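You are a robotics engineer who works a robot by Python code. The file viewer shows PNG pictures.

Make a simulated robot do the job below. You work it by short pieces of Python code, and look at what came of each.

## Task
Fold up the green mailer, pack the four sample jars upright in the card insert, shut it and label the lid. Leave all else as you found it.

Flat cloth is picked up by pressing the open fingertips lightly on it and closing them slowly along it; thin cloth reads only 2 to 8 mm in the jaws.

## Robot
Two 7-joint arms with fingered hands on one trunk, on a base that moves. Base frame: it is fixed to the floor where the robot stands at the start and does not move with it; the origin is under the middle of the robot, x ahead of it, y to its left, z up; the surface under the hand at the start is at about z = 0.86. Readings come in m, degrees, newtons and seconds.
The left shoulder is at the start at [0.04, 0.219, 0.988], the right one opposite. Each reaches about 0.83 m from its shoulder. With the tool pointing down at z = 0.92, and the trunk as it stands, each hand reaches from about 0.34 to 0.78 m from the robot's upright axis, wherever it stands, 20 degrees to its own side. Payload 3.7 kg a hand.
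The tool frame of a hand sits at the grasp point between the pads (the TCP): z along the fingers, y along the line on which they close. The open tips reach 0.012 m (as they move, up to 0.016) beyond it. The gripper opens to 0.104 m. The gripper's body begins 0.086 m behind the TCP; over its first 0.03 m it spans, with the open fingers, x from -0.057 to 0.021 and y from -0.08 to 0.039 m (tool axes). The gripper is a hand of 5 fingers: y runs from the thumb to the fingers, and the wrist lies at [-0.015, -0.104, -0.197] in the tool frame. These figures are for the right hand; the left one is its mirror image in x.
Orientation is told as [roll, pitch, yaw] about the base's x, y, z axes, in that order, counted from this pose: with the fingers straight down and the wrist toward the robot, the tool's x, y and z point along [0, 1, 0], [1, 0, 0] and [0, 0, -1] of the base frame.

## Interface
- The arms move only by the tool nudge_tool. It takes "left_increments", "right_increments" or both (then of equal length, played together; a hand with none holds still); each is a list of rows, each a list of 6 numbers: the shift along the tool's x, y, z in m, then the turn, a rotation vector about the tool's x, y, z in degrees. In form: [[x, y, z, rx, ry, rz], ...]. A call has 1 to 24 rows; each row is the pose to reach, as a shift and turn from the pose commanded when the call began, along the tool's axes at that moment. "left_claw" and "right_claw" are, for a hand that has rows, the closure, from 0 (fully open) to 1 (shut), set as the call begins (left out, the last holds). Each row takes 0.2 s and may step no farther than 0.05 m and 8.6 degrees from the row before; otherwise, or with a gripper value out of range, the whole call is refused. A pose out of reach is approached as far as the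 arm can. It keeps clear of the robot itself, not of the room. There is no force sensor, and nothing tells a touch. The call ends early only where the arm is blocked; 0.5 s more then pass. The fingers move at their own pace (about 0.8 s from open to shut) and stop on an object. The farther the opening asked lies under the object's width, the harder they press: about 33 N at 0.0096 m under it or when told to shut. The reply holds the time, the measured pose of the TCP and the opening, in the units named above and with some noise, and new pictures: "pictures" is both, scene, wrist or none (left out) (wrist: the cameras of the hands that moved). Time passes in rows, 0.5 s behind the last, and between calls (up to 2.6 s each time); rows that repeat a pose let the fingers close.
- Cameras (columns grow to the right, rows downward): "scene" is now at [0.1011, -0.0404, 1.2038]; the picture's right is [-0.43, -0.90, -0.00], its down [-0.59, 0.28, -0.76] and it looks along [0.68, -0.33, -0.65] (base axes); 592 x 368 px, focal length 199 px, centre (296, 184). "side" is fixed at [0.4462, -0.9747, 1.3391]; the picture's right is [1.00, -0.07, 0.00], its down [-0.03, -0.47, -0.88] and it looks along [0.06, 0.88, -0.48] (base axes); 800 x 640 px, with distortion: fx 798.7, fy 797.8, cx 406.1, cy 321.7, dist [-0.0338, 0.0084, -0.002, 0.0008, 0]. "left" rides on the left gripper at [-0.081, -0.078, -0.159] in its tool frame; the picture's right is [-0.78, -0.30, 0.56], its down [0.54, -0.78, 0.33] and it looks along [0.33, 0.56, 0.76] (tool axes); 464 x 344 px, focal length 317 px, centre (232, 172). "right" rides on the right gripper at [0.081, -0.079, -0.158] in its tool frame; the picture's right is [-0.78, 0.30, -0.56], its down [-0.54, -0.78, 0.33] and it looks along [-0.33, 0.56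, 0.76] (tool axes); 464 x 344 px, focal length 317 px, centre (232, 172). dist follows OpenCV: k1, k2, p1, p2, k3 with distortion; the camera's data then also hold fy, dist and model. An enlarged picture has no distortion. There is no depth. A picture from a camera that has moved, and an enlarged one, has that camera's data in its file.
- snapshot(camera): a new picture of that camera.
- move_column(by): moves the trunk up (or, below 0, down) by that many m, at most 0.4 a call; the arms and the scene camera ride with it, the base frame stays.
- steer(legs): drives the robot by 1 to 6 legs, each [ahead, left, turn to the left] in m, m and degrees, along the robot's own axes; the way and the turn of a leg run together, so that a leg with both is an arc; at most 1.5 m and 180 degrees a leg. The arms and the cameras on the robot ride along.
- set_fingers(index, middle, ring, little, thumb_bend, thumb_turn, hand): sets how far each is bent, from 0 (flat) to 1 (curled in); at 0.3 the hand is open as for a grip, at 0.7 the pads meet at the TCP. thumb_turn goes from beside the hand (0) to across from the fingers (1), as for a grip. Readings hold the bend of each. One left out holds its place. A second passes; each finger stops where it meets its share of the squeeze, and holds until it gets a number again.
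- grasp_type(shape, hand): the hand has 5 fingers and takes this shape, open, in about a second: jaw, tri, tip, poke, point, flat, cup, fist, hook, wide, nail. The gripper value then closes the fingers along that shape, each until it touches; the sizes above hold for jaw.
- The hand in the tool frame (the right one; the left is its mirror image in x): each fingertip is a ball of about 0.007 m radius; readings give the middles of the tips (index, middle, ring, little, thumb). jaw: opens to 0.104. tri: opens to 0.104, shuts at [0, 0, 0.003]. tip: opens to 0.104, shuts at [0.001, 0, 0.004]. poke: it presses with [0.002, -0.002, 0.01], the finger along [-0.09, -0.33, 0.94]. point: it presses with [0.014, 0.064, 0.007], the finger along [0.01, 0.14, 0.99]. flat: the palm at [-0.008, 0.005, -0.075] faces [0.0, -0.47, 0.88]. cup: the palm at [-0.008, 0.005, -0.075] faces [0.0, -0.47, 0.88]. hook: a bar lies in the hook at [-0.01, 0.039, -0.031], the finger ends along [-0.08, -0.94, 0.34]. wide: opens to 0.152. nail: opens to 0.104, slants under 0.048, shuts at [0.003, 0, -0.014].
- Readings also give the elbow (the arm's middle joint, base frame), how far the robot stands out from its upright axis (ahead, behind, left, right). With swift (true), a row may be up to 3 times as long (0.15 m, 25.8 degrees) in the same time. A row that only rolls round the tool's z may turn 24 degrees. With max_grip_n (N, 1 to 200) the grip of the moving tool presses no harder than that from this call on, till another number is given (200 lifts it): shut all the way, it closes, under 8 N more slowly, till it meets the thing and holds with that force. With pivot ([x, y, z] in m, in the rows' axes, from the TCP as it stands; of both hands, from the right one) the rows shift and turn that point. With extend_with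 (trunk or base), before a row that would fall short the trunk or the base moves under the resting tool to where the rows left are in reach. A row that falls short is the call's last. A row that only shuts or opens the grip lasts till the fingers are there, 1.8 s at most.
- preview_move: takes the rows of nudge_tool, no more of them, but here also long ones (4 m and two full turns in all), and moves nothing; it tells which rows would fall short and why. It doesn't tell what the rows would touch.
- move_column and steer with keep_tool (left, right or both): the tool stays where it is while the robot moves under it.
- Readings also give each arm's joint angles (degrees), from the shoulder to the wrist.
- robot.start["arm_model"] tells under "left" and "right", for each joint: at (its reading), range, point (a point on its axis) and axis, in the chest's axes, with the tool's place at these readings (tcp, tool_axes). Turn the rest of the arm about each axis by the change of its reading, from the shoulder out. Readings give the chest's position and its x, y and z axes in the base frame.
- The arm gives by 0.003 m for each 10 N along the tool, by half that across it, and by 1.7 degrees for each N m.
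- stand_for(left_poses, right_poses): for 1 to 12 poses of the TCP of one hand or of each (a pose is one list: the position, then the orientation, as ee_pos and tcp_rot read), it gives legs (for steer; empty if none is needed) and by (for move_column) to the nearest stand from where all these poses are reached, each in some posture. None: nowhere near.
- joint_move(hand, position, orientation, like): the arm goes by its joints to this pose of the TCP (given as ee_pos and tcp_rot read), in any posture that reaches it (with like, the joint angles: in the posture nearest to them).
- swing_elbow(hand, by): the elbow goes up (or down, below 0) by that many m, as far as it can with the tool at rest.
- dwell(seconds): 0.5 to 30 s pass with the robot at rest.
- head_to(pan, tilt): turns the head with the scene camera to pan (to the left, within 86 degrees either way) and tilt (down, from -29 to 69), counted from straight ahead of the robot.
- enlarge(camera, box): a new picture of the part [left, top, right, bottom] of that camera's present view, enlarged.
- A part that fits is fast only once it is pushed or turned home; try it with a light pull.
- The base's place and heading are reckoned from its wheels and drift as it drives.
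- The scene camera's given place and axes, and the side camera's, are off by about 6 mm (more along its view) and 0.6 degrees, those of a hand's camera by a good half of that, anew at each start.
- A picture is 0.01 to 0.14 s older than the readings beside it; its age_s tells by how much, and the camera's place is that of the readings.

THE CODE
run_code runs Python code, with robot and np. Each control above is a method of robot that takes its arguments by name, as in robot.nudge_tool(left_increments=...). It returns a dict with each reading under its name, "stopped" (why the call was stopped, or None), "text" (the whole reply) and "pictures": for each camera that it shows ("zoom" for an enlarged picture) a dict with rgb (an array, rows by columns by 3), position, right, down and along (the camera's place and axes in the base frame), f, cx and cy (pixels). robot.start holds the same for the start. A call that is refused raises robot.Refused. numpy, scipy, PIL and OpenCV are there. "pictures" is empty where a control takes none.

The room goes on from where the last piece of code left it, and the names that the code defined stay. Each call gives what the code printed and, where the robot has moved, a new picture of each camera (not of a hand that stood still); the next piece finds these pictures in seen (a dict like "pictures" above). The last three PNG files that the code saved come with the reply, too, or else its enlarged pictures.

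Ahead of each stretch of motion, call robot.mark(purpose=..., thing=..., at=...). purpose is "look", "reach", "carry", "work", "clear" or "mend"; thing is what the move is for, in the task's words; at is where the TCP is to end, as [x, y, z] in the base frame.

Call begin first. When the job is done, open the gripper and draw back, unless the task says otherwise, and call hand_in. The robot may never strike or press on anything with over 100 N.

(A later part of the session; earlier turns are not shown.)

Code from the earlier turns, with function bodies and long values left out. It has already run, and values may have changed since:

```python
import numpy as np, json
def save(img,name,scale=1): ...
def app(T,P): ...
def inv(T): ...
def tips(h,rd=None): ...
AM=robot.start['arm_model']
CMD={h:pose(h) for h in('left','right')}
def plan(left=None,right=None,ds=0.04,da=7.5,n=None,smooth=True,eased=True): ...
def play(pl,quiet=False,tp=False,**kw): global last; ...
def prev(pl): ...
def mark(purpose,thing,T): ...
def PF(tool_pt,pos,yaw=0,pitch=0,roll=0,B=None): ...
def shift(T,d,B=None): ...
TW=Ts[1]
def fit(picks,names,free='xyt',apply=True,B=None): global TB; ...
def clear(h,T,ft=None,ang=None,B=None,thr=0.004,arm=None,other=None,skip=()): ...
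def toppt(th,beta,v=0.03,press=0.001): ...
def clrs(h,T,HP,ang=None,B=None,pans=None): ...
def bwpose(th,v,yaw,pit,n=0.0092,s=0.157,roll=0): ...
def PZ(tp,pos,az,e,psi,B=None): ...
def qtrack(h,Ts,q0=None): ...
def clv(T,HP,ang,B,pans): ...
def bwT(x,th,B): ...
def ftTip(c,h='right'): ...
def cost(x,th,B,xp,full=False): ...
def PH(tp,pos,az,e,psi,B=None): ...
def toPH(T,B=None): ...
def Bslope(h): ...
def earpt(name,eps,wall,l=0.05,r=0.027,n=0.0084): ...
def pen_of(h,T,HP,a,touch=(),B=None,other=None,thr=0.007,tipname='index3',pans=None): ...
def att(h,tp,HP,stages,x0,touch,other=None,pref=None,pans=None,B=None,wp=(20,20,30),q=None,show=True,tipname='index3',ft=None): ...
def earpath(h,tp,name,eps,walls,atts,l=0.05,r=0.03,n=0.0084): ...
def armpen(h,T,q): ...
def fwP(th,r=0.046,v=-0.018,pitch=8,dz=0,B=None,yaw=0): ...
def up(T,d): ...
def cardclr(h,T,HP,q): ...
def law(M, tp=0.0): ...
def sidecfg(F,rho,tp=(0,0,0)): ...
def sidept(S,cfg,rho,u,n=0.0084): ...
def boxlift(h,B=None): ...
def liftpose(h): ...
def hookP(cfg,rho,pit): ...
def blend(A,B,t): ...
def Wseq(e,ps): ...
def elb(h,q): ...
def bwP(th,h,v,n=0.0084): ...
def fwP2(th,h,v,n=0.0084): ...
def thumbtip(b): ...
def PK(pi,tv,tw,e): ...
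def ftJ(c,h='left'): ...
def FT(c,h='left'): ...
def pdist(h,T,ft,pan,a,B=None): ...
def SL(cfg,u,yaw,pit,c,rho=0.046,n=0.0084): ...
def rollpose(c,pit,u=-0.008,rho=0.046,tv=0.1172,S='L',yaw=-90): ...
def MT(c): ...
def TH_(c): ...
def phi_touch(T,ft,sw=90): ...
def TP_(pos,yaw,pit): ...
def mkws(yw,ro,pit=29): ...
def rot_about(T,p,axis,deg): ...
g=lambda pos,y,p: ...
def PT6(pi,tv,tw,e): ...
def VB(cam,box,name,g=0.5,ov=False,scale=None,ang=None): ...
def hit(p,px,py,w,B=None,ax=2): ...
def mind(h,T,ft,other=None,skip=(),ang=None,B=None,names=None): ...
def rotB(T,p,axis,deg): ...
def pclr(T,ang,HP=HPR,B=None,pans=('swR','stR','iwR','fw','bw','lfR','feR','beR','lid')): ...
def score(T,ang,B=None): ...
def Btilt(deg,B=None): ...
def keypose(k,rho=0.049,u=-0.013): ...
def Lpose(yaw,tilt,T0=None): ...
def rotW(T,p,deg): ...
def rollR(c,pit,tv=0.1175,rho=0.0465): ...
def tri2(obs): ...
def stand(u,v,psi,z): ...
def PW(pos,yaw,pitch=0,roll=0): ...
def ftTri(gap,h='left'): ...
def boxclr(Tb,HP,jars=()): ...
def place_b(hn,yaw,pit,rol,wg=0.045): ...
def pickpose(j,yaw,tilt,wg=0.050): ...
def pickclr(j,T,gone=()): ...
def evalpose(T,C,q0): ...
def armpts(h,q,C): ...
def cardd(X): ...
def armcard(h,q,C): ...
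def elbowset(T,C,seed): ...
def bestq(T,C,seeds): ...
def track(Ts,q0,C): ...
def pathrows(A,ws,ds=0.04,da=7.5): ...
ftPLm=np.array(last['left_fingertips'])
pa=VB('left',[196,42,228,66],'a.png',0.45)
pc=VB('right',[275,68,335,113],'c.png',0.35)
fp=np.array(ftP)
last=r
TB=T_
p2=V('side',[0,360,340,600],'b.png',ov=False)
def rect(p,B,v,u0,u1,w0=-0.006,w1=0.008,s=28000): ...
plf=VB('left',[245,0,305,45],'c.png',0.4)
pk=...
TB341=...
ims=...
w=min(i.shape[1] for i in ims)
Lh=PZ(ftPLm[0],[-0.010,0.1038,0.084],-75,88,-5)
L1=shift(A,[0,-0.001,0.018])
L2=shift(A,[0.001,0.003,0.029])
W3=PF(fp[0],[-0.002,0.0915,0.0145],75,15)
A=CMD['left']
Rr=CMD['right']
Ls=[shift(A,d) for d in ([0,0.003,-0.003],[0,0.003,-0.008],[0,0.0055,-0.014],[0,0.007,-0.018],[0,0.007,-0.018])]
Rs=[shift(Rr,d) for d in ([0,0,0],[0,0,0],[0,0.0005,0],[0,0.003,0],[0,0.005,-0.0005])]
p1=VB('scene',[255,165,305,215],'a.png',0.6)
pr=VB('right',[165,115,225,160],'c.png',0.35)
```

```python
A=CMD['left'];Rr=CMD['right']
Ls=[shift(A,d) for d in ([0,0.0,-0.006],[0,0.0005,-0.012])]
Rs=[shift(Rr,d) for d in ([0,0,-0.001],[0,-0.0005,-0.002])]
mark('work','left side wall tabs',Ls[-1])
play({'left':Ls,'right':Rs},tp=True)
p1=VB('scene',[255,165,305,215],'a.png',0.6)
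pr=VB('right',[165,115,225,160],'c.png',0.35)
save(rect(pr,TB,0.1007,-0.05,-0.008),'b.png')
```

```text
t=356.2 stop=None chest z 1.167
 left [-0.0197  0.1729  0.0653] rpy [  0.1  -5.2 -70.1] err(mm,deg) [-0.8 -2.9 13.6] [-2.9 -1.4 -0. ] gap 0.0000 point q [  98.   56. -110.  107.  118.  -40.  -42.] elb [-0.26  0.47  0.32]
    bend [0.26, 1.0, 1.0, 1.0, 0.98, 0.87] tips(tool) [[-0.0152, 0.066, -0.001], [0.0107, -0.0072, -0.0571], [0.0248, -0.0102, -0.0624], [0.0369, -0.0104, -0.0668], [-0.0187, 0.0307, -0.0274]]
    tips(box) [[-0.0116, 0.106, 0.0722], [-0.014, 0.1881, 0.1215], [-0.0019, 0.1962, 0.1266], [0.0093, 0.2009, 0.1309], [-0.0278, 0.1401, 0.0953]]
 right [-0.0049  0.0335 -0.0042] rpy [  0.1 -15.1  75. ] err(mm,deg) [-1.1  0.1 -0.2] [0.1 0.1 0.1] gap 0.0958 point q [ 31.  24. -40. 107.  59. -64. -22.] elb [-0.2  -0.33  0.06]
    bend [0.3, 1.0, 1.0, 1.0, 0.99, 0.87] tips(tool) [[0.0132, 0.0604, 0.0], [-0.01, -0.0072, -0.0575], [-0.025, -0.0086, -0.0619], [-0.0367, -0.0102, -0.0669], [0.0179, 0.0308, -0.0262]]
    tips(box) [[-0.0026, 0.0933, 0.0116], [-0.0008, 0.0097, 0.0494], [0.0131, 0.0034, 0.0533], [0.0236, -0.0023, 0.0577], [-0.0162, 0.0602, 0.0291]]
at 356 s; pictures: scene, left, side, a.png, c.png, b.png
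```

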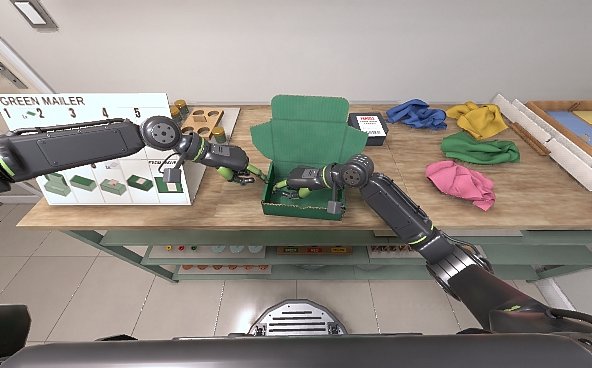

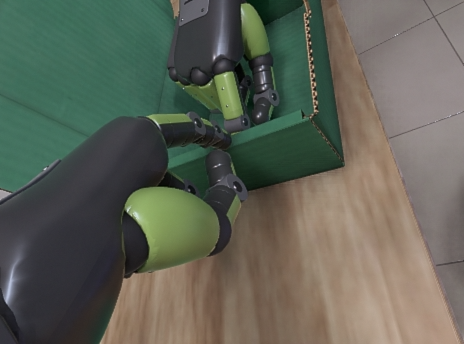

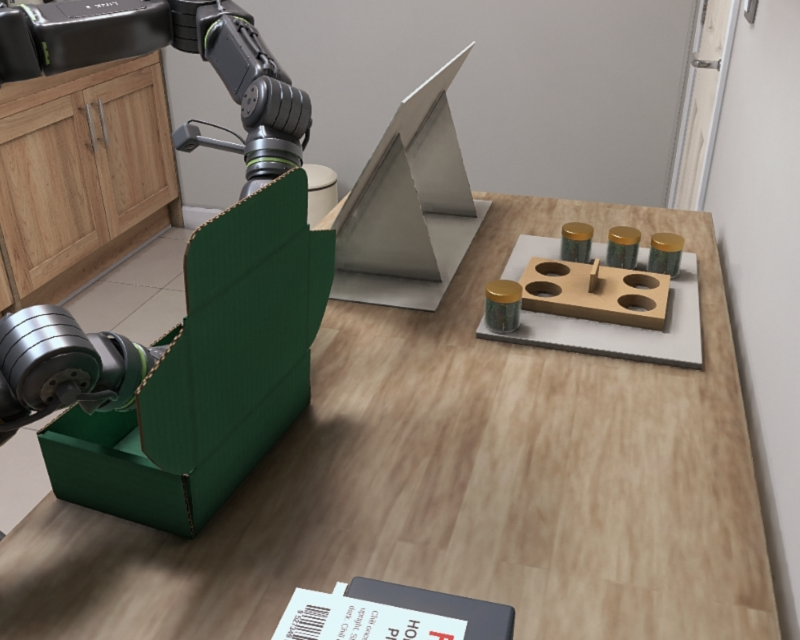

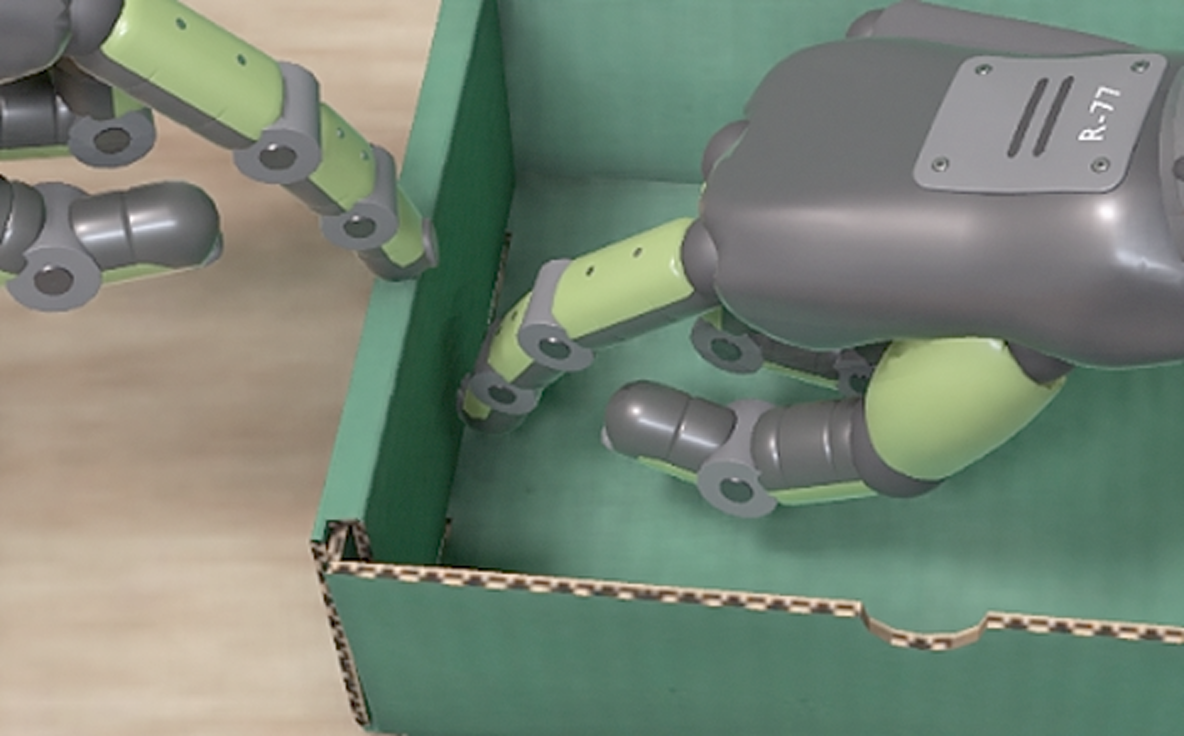

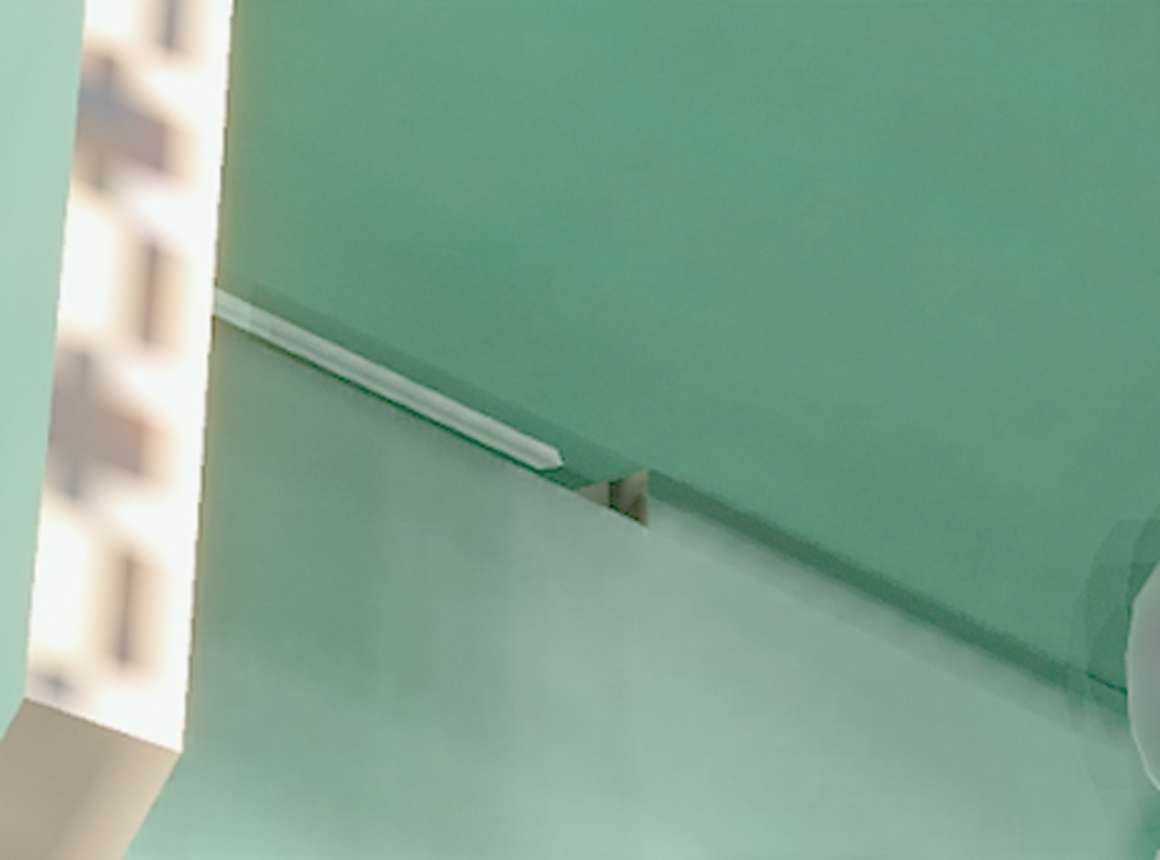

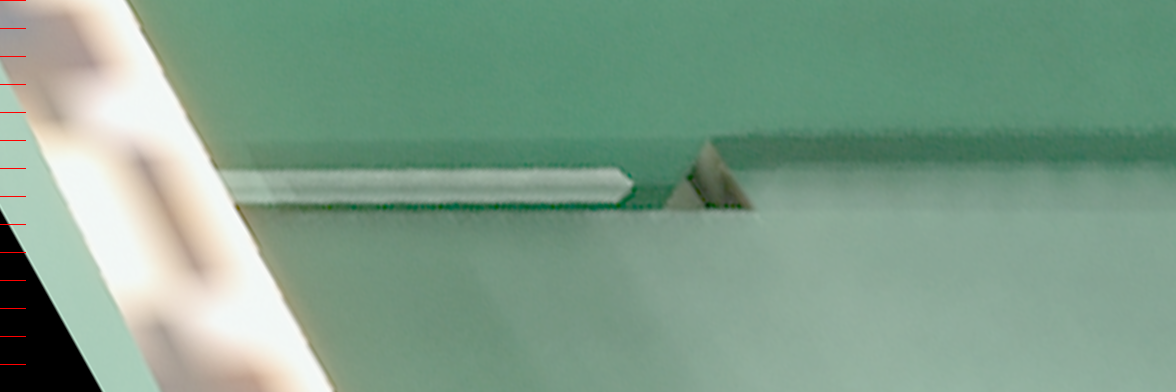

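```python
A=CMD['left'];Rr=CMD['right']
c=app(inv(TB),tips('left'))[0]
Ls=[shift(rot_about(A,c,[1,0,0],a),d) for a,d in ((3,[0,-0.0015,0]),(6,[0,-0.003,-0.001]),(9,[0,-0.004,-0.002]))]
Rs=[shift(Rr,d) for d in ([0,-0.0005,0],[0,-0.0015,0],[0,-0.003,0])]
print(np.round(app(inv(TB)@Ls[-1],np.array(last['left_fingertips'])),4), clear('left',Ls[-1],other=('right',Rr,None),skip=('stL','iwL','swL','feL','beL')))
mark('work','left side wall tabs',Ls[-1])
play({'left':Ls,'right':Rs},tp=True)
p1=VB('scene',[255,165,305,215],'a.png',0.6)
pr=VB('right',[165,115,225,160],'c.png',0.35)
save(rect(pr,TB,0.1007,-0.05,-0.008),'b.png')
```

```text
[[-0.0106  0.1073  0.0537]
 [-0.0118  0.1775  0.1189]
 [ 0.0004  0.1844  0.1252]
 [ 0.0116  0.1881  0.1302]
 [-0.0262  0.1358  0.0837]] 
t=357.3 stop=None chest z 1.170
 left [-0.0189  0.1697  0.0749] rpy [  2.9   2.6 -69.9] err(mm,deg) [ 0.  -4.5 14. ] [-3.6 -1.3  0. ] gap 0.0958 point q [ 105.   52. -115.  110.  108.  -42.  -29.] elb [-0.25  0.46  0.36]
    bend [0.29, 1.0, 1.0, 1.0, 0.98, 0.87] tips(tool) [[-0.0133, 0.0624, 0.0], [0.0107, -0.0072, -0.0571], [0.0248, -0.0102, -0.0624], [0.0369, -0.0104, -0.0668], [-0.0187, 0.0307, -0.0274]]
    tips(box) [[-0.0099, 0.1066, 0.0714], [-0.0131, 0.1767, 0.1327], [-0.0011, 0.184, 0.1389], [0.01, 0.188, 0.1439], [-0.0267, 0.1328, 0.0999]]
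 right [-0.0051  0.0299 -0.0045] rpy [  0.1 -15.   75. ] err(mm,deg) [-1.3 -0.5 -0.5] [0.  0.1 0.1] gap 0.0002 point q [ 31.  24. -40. 107.  60. -64. -22.] elb [-0.2  -0.34  0.06]
    bend [0.27, 1.0, 1.0, 1.0, 0.99, 0.87] tips(tool) [[0.0142, 0.0651, -0.0001], [-0.01, -0.0072, -0.0575], [-0.025, -0.0086, -0.0619], [-0.0367, -0.0102, -0.0669], [0.0179, 0.0308, -0.0262]]
    tips(box) [[-0.0026, 0.0943, 0.0125], [-0.001, 0.0062, 0.0492], [0.0129, -0.0001, 0.053], [0.0235, -0.0058, 0.0574], [-0.0164, 0.0567, 0.0288]]
at 357 s; pictures: scene, right, left, side, a.png, c.png, b.png
```

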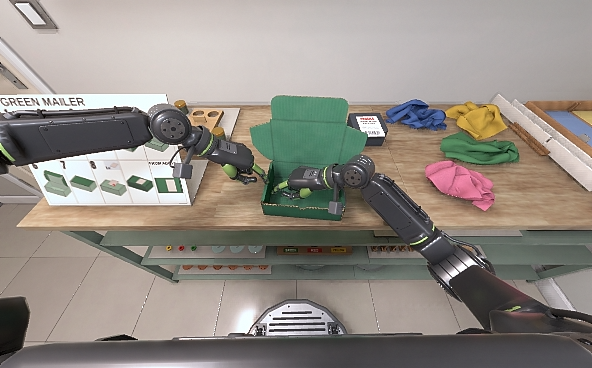

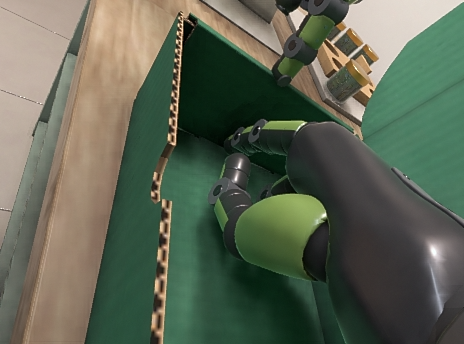

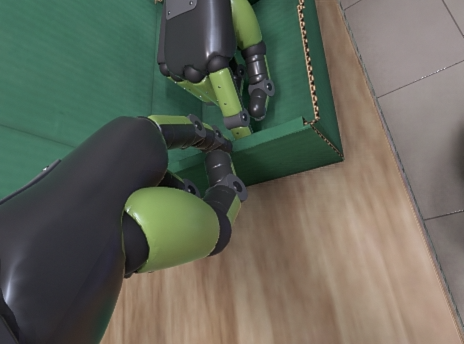

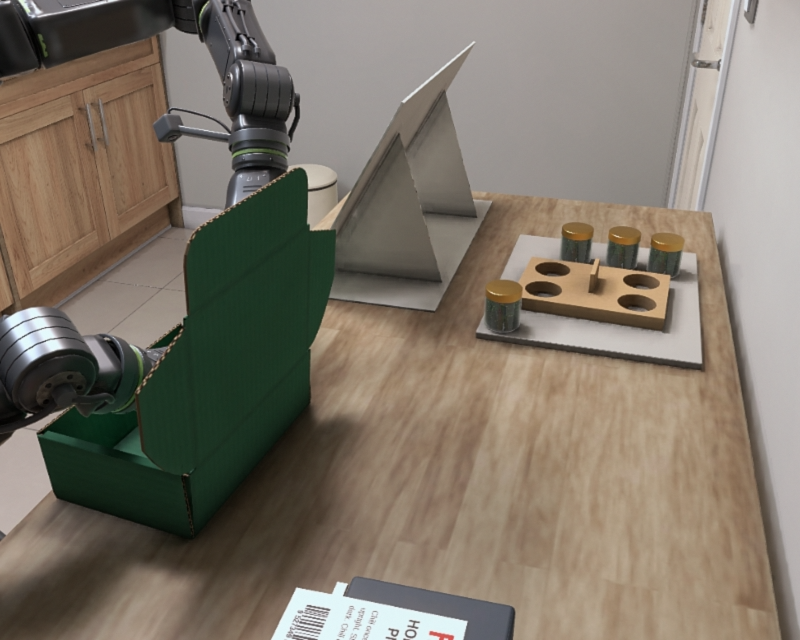

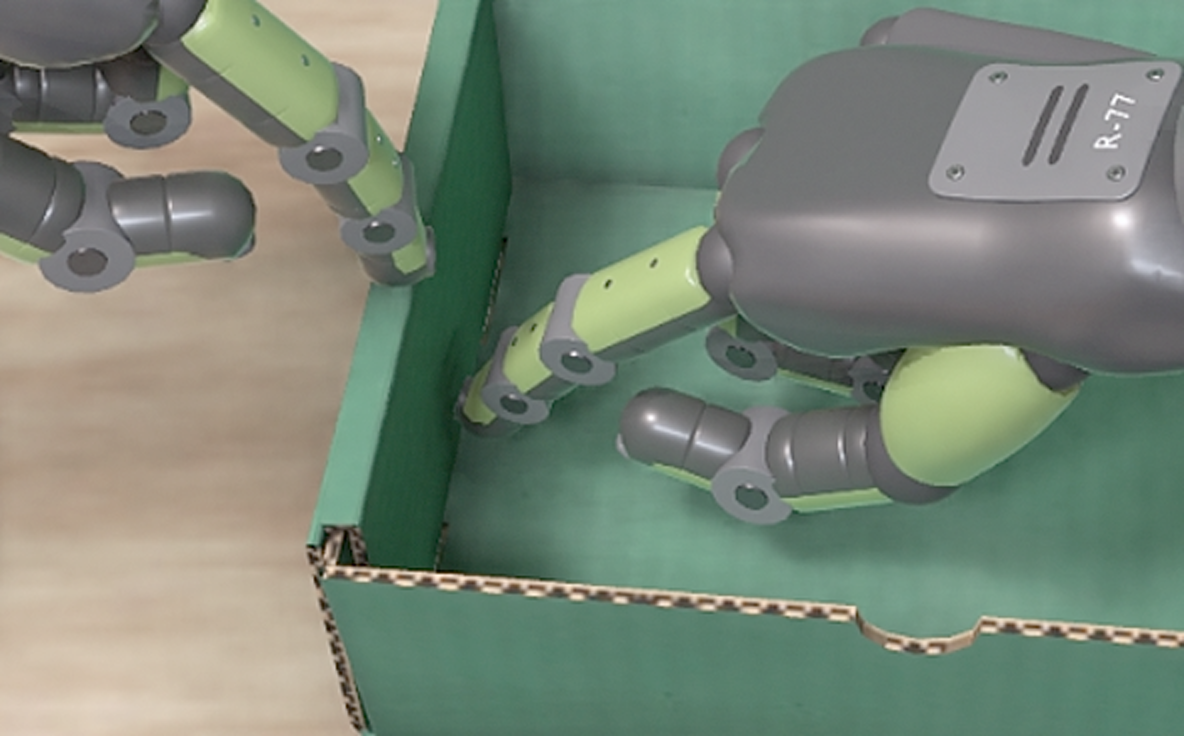

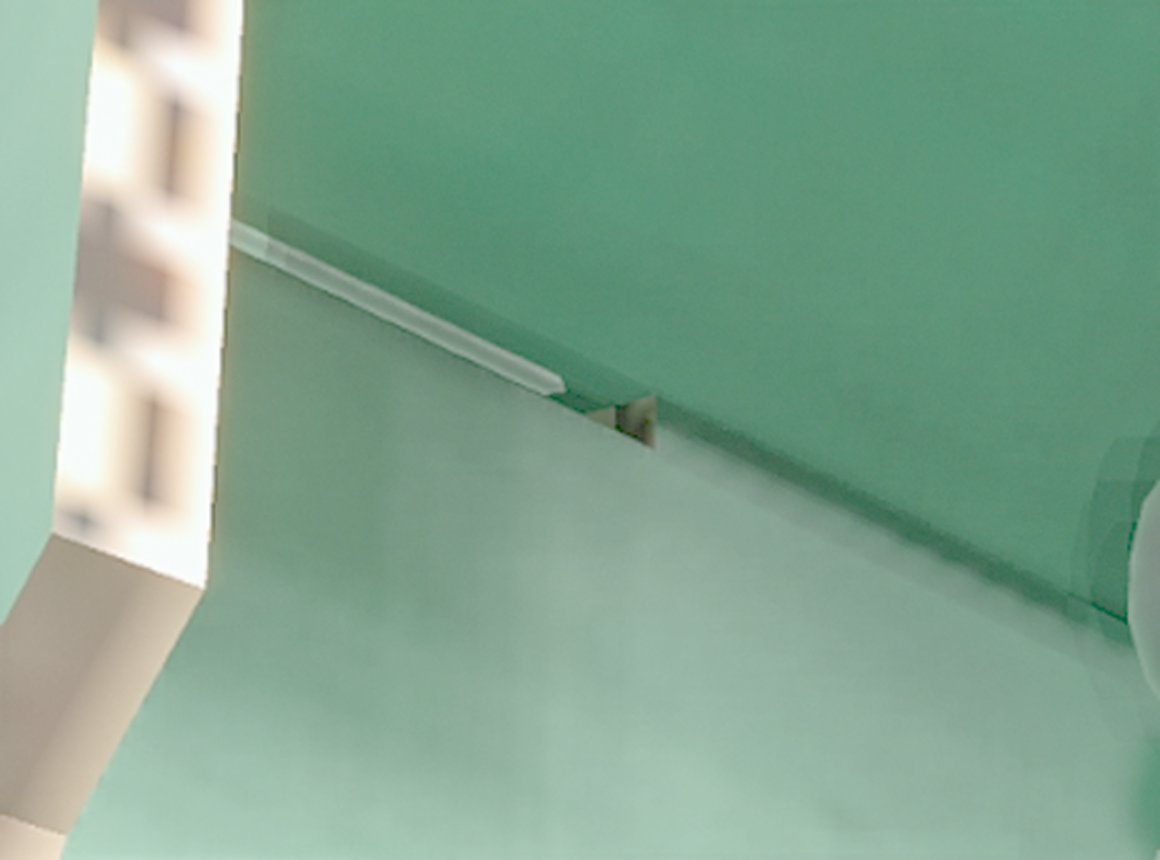

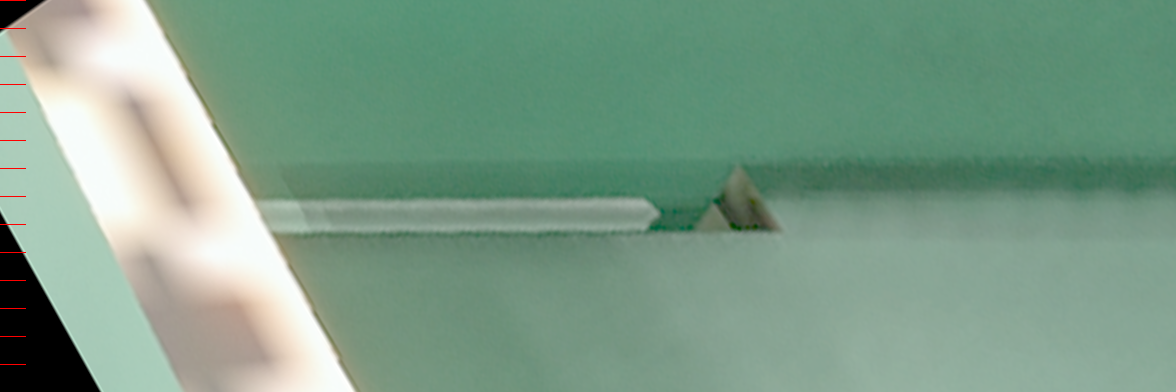

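```python
A=CMD['left'];Rr=CMD['right']
c=app(inv(TB),tips('left'))[0]
Ls=[shift(rot_about(A,c,[1,0,0],a),d) for a,d in ((3,[0,-0.0015,-0.0015]),(6,[0,-0.003,-0.003]),(8,[0,-0.004,-0.0045]))]
Rs=[shift(Rr,d) for d in ([0,-0.001,0],[0,-0.0025,0],[0,-0.004,0])]
mark('work','left side wall tabs',Ls[-1])
play({'left':Ls,'right':Rs},tp=True)
p1=VB('scene',[255,165,305,215],'a.png',0.6)
pr=VB('right',[165,110,225,155],'c.png',0.35)
save(rect(pr,TB,0.1007,-0.05,-0.008),'b.png')
```

```text
t=359.1 stop=None chest z 1.170
 left [-0.0183  0.1641  0.0826] rpy [  5.8   9.7 -69.6] err(mm,deg) [ 0.6 -6.9 16.7] [-4.  -1.6 -0.2] gap 0.0000 point q [ 110.   46. -118.  110.  103.  -45.  -21.] elb [-0.23  0.44  0.38]
    bend [0.3, 1.0, 1.0, 1.0, 0.98, 0.87] tips(tool) [[-0.013, 0.0609, 0.0005], [0.0107, -0.0072, -0.0571], [0.0248, -0.0102, -0.0624], [0.0369, -0.0104, -0.0668], [-0.0187, 0.0307, -0.0274]]
    tips(box) [[-0.0095, 0.1036, 0.0705], [-0.0128, 0.1633, 0.1409], [-0.0008, 0.1697, 0.148], [0.0103, 0.1731, 0.1535], [-0.0263, 0.1243, 0.1024]]
 right [-0.0049  0.0278 -0.0051] rpy [  0.1 -15.   75. ] err(mm,deg) [-1.1  1.4 -1.1] [0.  0.1 0.1] gap 0.0958 point q [ 31.  25. -40. 107.  60. -64. -23.] elb [-0.2  -0.34  0.07]
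    bend [0.29, 1.0, 1.0, 1.0, 0.99, 0.87] tips(tool) [[0.0138, 0.0614, -0.0005], [-0.01, -0.0072, -0.0575], [-0.025, -0.0086, -0.0619], [-0.0367, -0.0102, -0.0669], [0.0179, 0.0308, -0.0262]]
    tips(box) [[-0.003, 0.0885, 0.0113], [-0.0008, 0.0041, 0.0486], [0.0131, -0.0022, 0.0524], [0.0237, -0.0079, 0.0568], [-0.0162, 0.0546, 0.0282]]
at 359 s; pictures: scene, right, left, side, a.png, c.png, b.png
```

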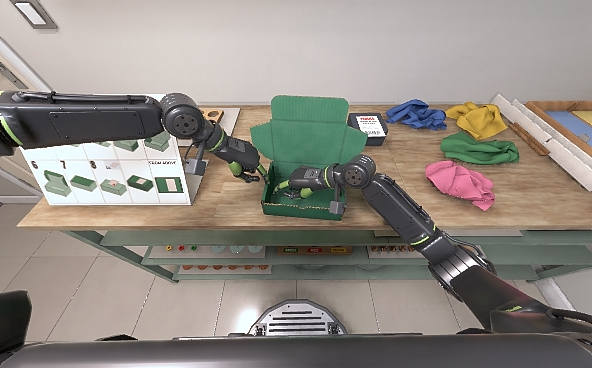

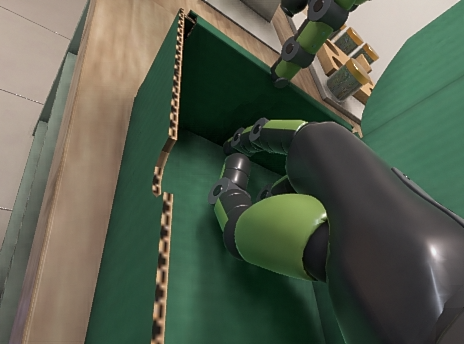

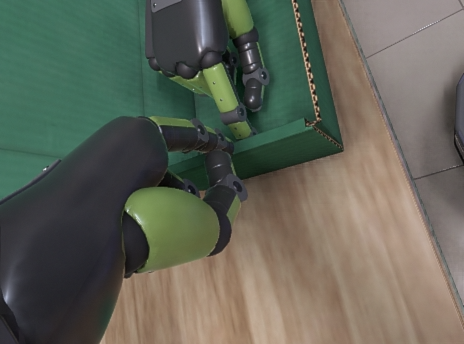

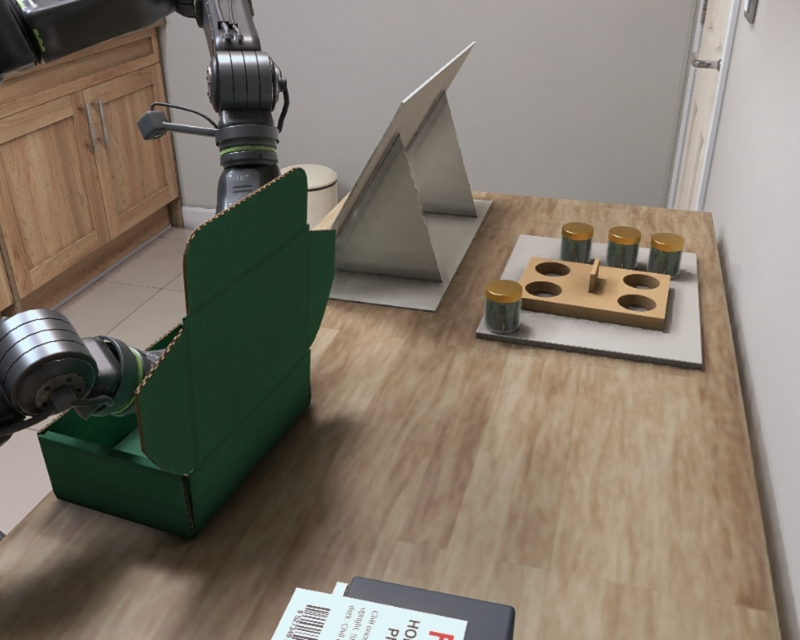

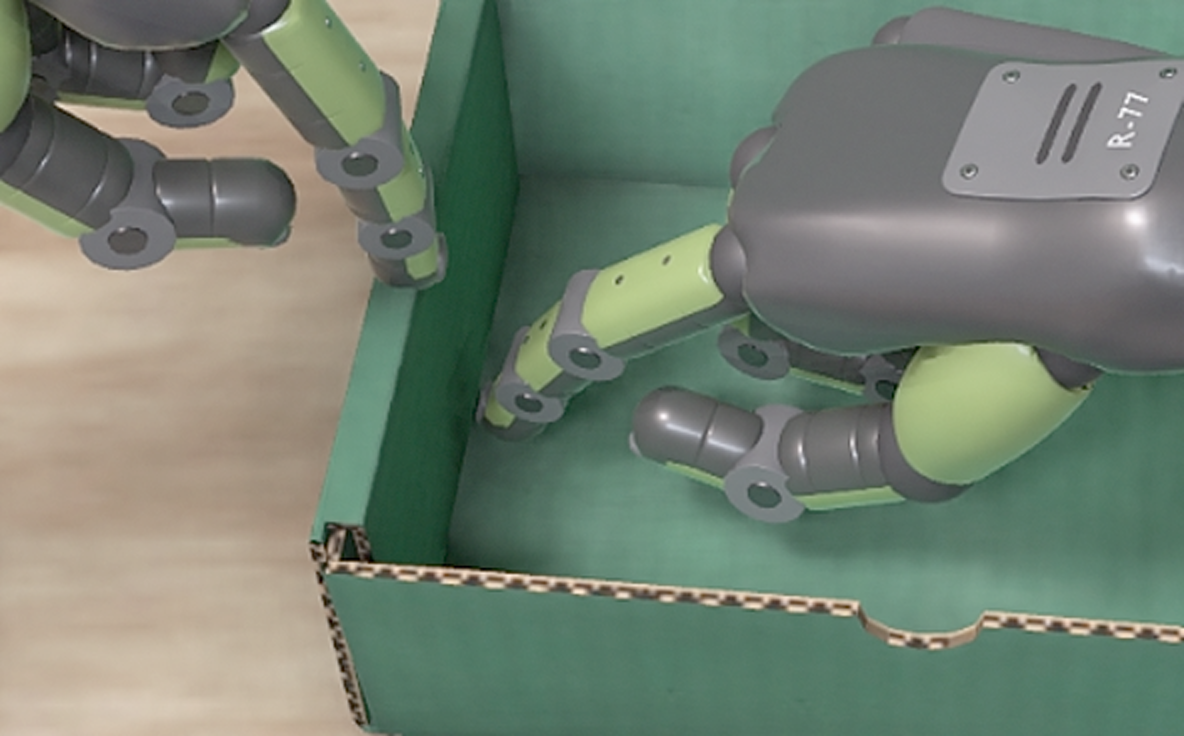

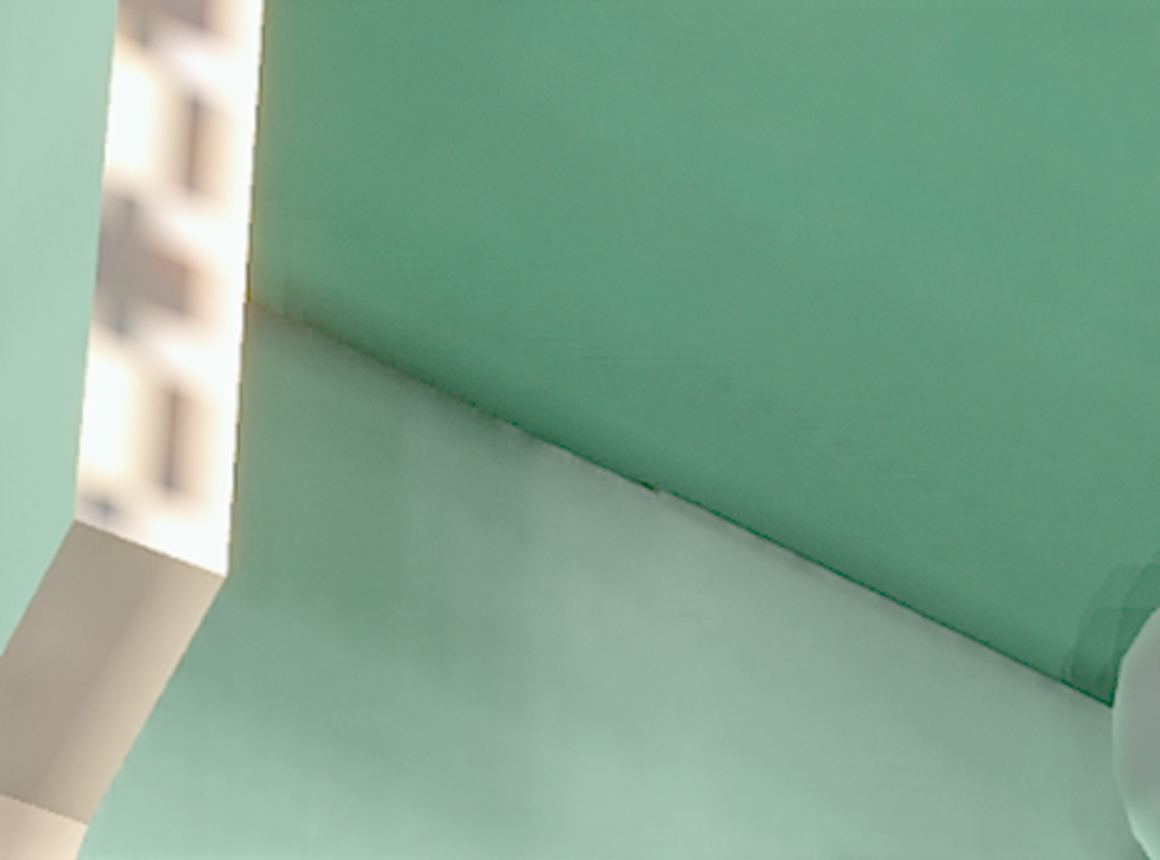

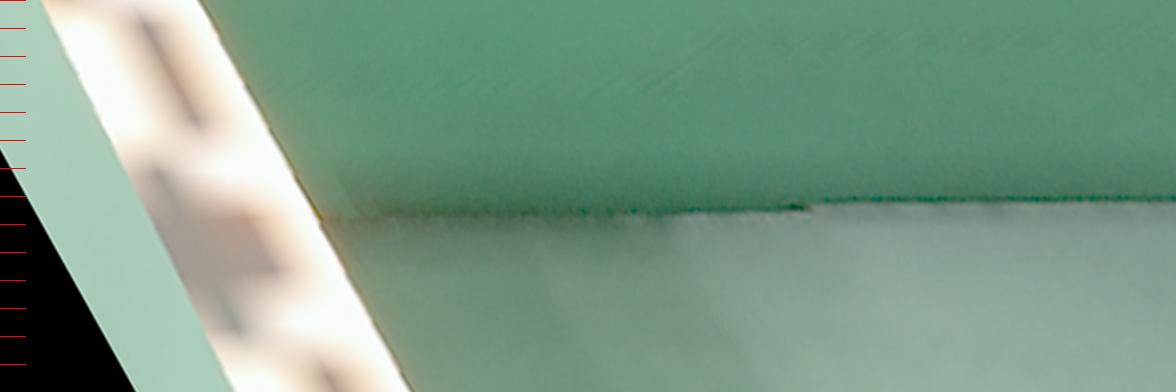

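```python
A=CMD['left']
Ls=[shift(A,d) for d in ([0,-0.004,0.007],[0,-0.008,0.016],[0,-0.011,0.027],[0,-0.008,0.045])]
mark('clear','left side wall',Ls[-1])
play({'left':Ls},tp=True)
p1=VB('scene',[255,150,365,225],'a.png',0.6,ov=True)
pr=VB('right',[165,100,225,160],'c.png',0.35)
save(rect(pr,TB,0.1007,-0.05,-0.008,-0.012,0.012),'b.png')
```

```text
t=360.6 stop=None chest z 1.170
 left [-0.0195  0.1615  0.1111] rpy [  5.7  13.9 -69.5] err(mm,deg) [-0.6 -1.5  0.2] [-0.1  0.  -0.1] gap 0.0000 point q [ 114.   44. -116.  111.  105.  -52.  -18.] elb [-0.23  0.43  0.4 ]
    bend [0.29, 1.0, 1.0, 1.0, 0.98, 0.87] tips(tool) [[-0.014, 0.0626, 0.0006], [0.0107, -0.0072, -0.0571], [0.0248, -0.0102, -0.0624], [0.0369, -0.0104, -0.0668], [-0.0187, 0.0307, -0.0274]]
    tips(box) [[-0.0113, 0.1001, 0.0941], [-0.0124, 0.1567, 0.169], [-0.0002, 0.1627, 0.1762], [0.011, 0.1657, 0.1817], [-0.0269, 0.1203, 0.1284]]
 right [-0.0023  0.0276 -0.0051] rpy [  0.2 -14.9  75.1] err(mm,deg) [ 1.5  1.2 -1.1] [-0.   0.2  0.2] gap 0.0958 point q [ 30.  25. -40. 107.  60. -64. -23.] elb [-0.21 -0.33  0.06]
    bend [0.29, 1.0, 1.0, 1.0, 0.99, 0.87] tips(tool) [[0.0138, 0.0614, -0.0005], [-0.01, -0.0072, -0.0575], [-0.025, -0.0086, -0.0619], [-0.0367, -0.0102, -0.0669], [0.0179, 0.0308, -0.0262]]
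    tips(box) [[-0.0004, 0.0883, 0.0112], [0.002, 0.0039, 0.0486], [0.0159, -0.0023, 0.0524], [0.0265, -0.008, 0.0568], [-0.0136, 0.0544, 0.0282]]
at 361 s; pictures: scene, left, side, a.png, c.png, b.png
```

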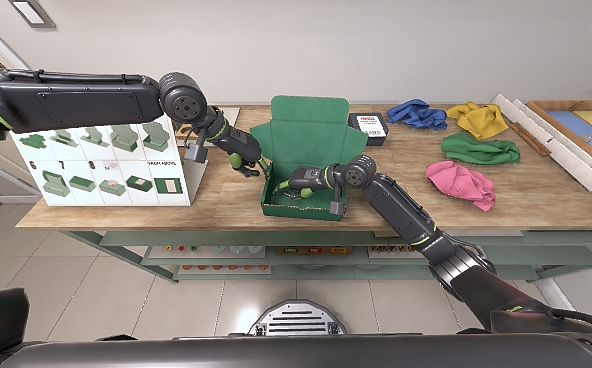

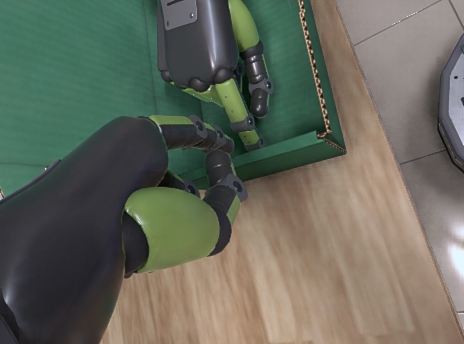

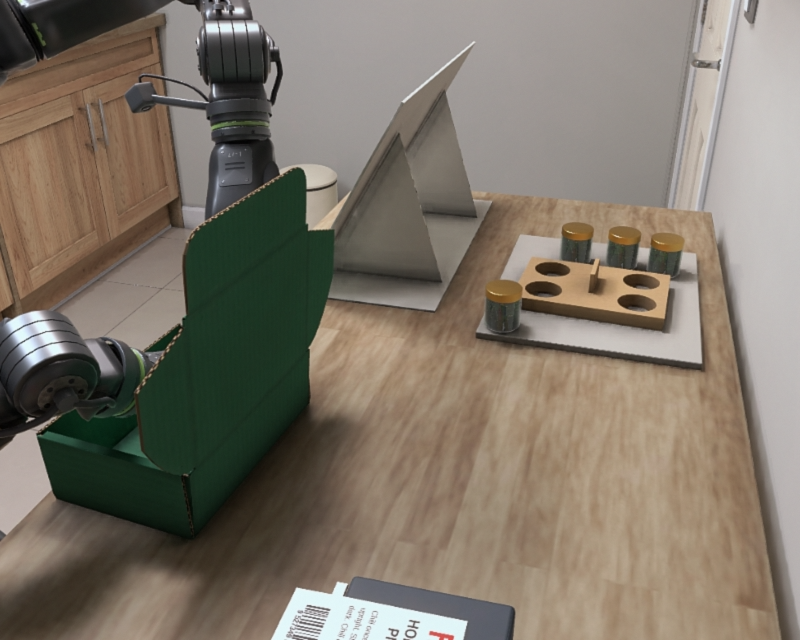

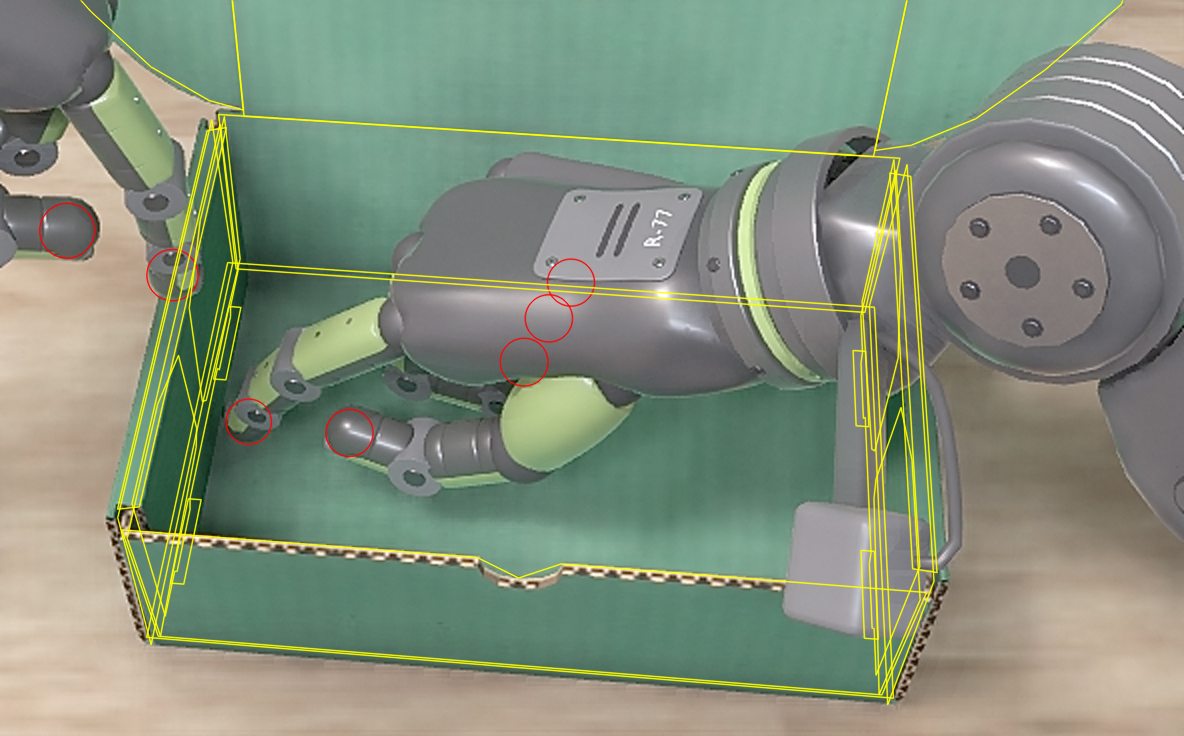

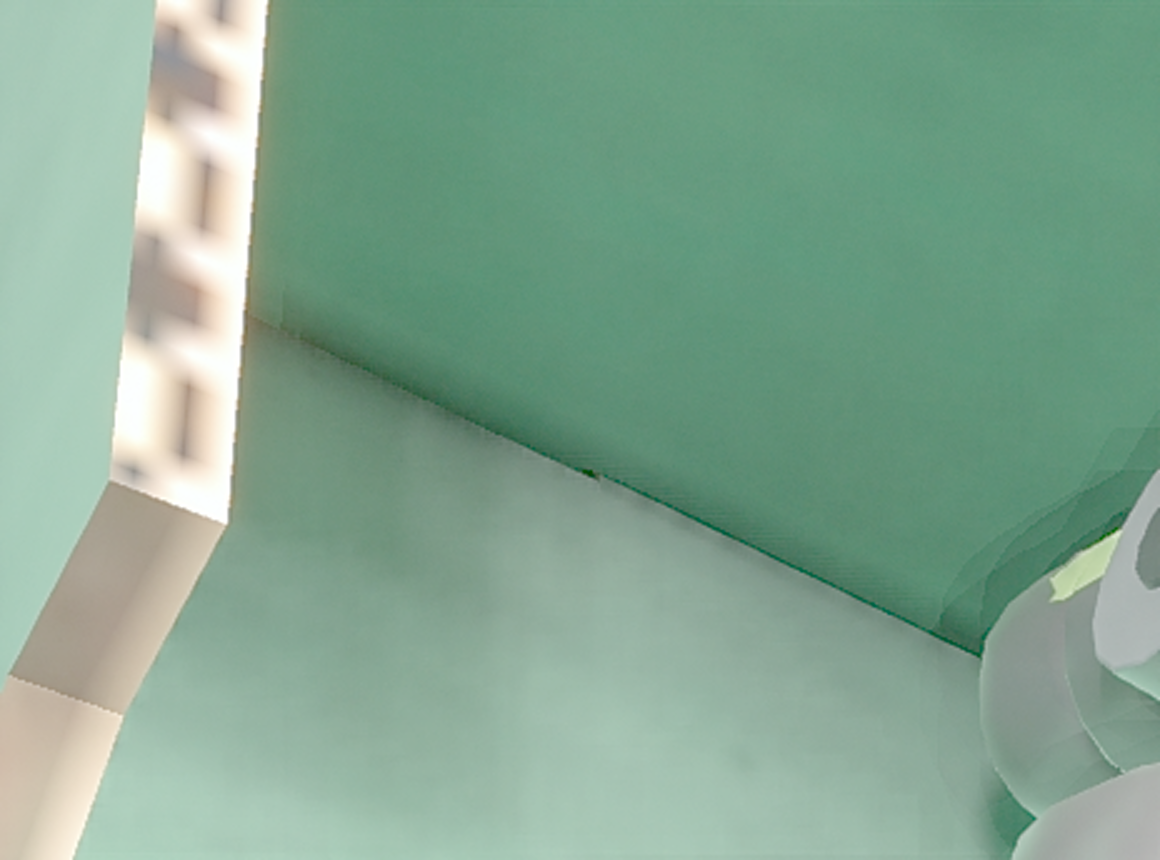

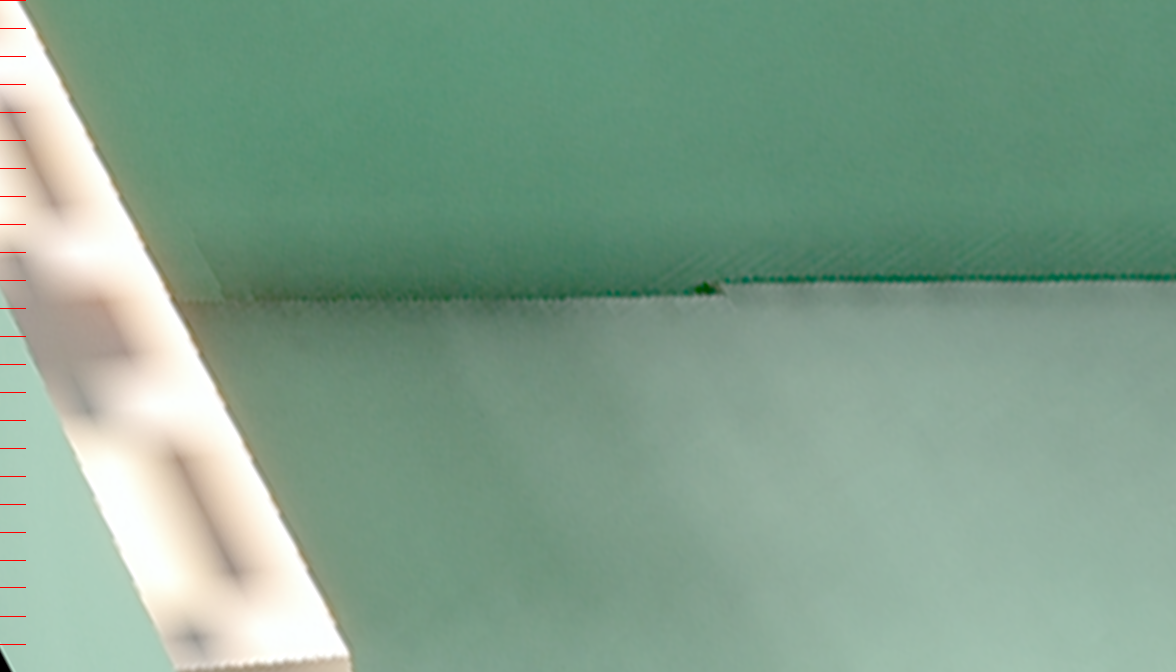

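```python
fp=np.array(last['right_fingertips']);fp[0]=[0.0141,0.0628,0.0005]
Rh=PF(fp[0],[-0.002,-0.1028,0.084],72,-8,0)
R1=PF(fp[0],[-0.004,0.06,0.05],75,12);R2=PF(fp[0],[-0.006,-0.02,0.092],74,2);R3=PF(fp[0],[-0.004,-0.08,0.092],72,-6)
Lv=PF(ftPLm[0],[-0.015,0.105,0.115],-72,8,0)
pl=plan(left=[Lv],right=[R1,R2,R3,Rh])
qs=qtrack('right',pl['right']);ql=qtrack('left',pl['left'])
for T,TL_,(q,e),(q2,e2) in zip(pl['right'],pl['left'],qs,ql): print(np.round(app(inv(TB)@T,fp[0]),3),np.round(q),round(e,4),clear('right',T,fp,other=('left',TL_,None),arm=q),'| L',np.round(q2),clear('left',TL_,arm=q2))
```

```text
[-0.002  0.081  0.025] [ 31.  26. -39. 109.  61. -66. -21.] 0.0  | L [ 113.   45. -116.  111.  105.  -51.  -19.] 
[-0.004  0.06   0.05 ] [ 34.  29. -37. 113.  64. -71. -18.] 0.0  | L [ 112.   47. -115.  111.  107.  -49.  -22.] 
[-0.005  0.034  0.07 ] [ 38.  32. -35. 115.  67. -77. -15.] 0.0  | L [ 110.   50. -114.  111.  109.  -48.  -26.] 
[-0.006  0.004  0.086] [ 41.  35. -33. 117.  71. -83. -13.] 0.0  | L [ 108.   52. -113.  111.  112.  -46.  -29.] 
[-0.006 -0.029  0.093] [ 43.  39. -32. 117.  74. -87. -13.] 0.0  | L [ 106.   54. -111.  110.  115.  -45.  -34.] 
[-0.005 -0.064  0.093] [ 44.  42. -31. 117.  76. -92. -13.] 0.0  | L [ 104.   56. -110.  110.  118.  -44.  -38.] 
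[-0.003 -0.091  0.089] [ 44.  45. -30. 116.  78. -94. -15.] 0.0  | L [ 102.   58. -109.  109.  121.  -43.  -42.] 
[-0.002 -0.103  0.084] [ 44.  46. -30. 116.  78. -94. -16.] 0.0002  | L [ 101.   58. -108.  109.  122.  -43.  -43.]
at 361 s; pictures: none, as the robot has not moved
```

```python
print(AM['right']['range'])
Rh=PF(fp[0],[-0.002,-0.1028,0.084],66,-3,0)
R2=PF(fp[0],[-0.006,-0.02,0.092],71,4);R3=PF(fp[0],[-0.004,-0.08,0.092],67,-1)
pl=plan(left=[Lv],right=[R1,R2,R3,Rh])
qs=qtrack('right',pl['right'])
for T,TL_,(q,e) in zip(pl['right'],pl['left'],qs): print(np.round(app(inv(TB)@T,fp[0]),3),np.round(q),round(e,4),clear('right',T,fp,other=('left',TL_,None),arm=q))
prev(pl);
```

```text
[[-66.0, 170.0], [-23.0, 147.0], [-147.0, 147.0], [2.0, 144.0], [-164.0, 164.0], [-115.0, 115.0], [-172.0, 172.0]]
[-0.002  0.081  0.025] [ 31.  26. -39. 109.  61. -66. -21.] 0.0 
[-0.004  0.06   0.05 ] [ 34.  29. -37. 113.  64. -71. -18.] 0.0 
[-0.005  0.034  0.07 ] [ 37.  32. -35. 116.  66. -77. -14.] 0.0 
[-0.006  0.003  0.087] [ 39.  36. -32. 119.  69. -81. -11.] 0.0 
[-0.006 -0.029  0.092] [ 39.  40. -30. 120.  72. -84. -10.] 0.0 
[-0.005 -0.065  0.093] [ 39.  44. -27. 121.  75. -86. -10.] 0.0 
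[-0.003 -0.091  0.089] [ 38.  48. -26. 121.  76. -87. -11.] 0.0 
[-0.002 -0.103  0.084] [ 37.  49. -25. 120.  77. -87. -12.] 0.0002 
8 rows; every row is in reach
left fingertips at the last pose, as now bent (base frame): [[0.313, -0.229, 0.978], [0.346, -0.156, 1.025], [0.362, -0.154, 1.029], [0.374, -0.155, 1.034], [0.314, -0.194, 1.0]]
right fingertips at the last pose, as now bent (base frame): [[0.239, -0.426, 0.947], [0.205, -0.488, 1.008], [0.214, -0.5, 1.013], [0.221, -0.51, 1.018], [0.214, -0.443, 0.976]]
at 361 s; pictures: scene, side
```

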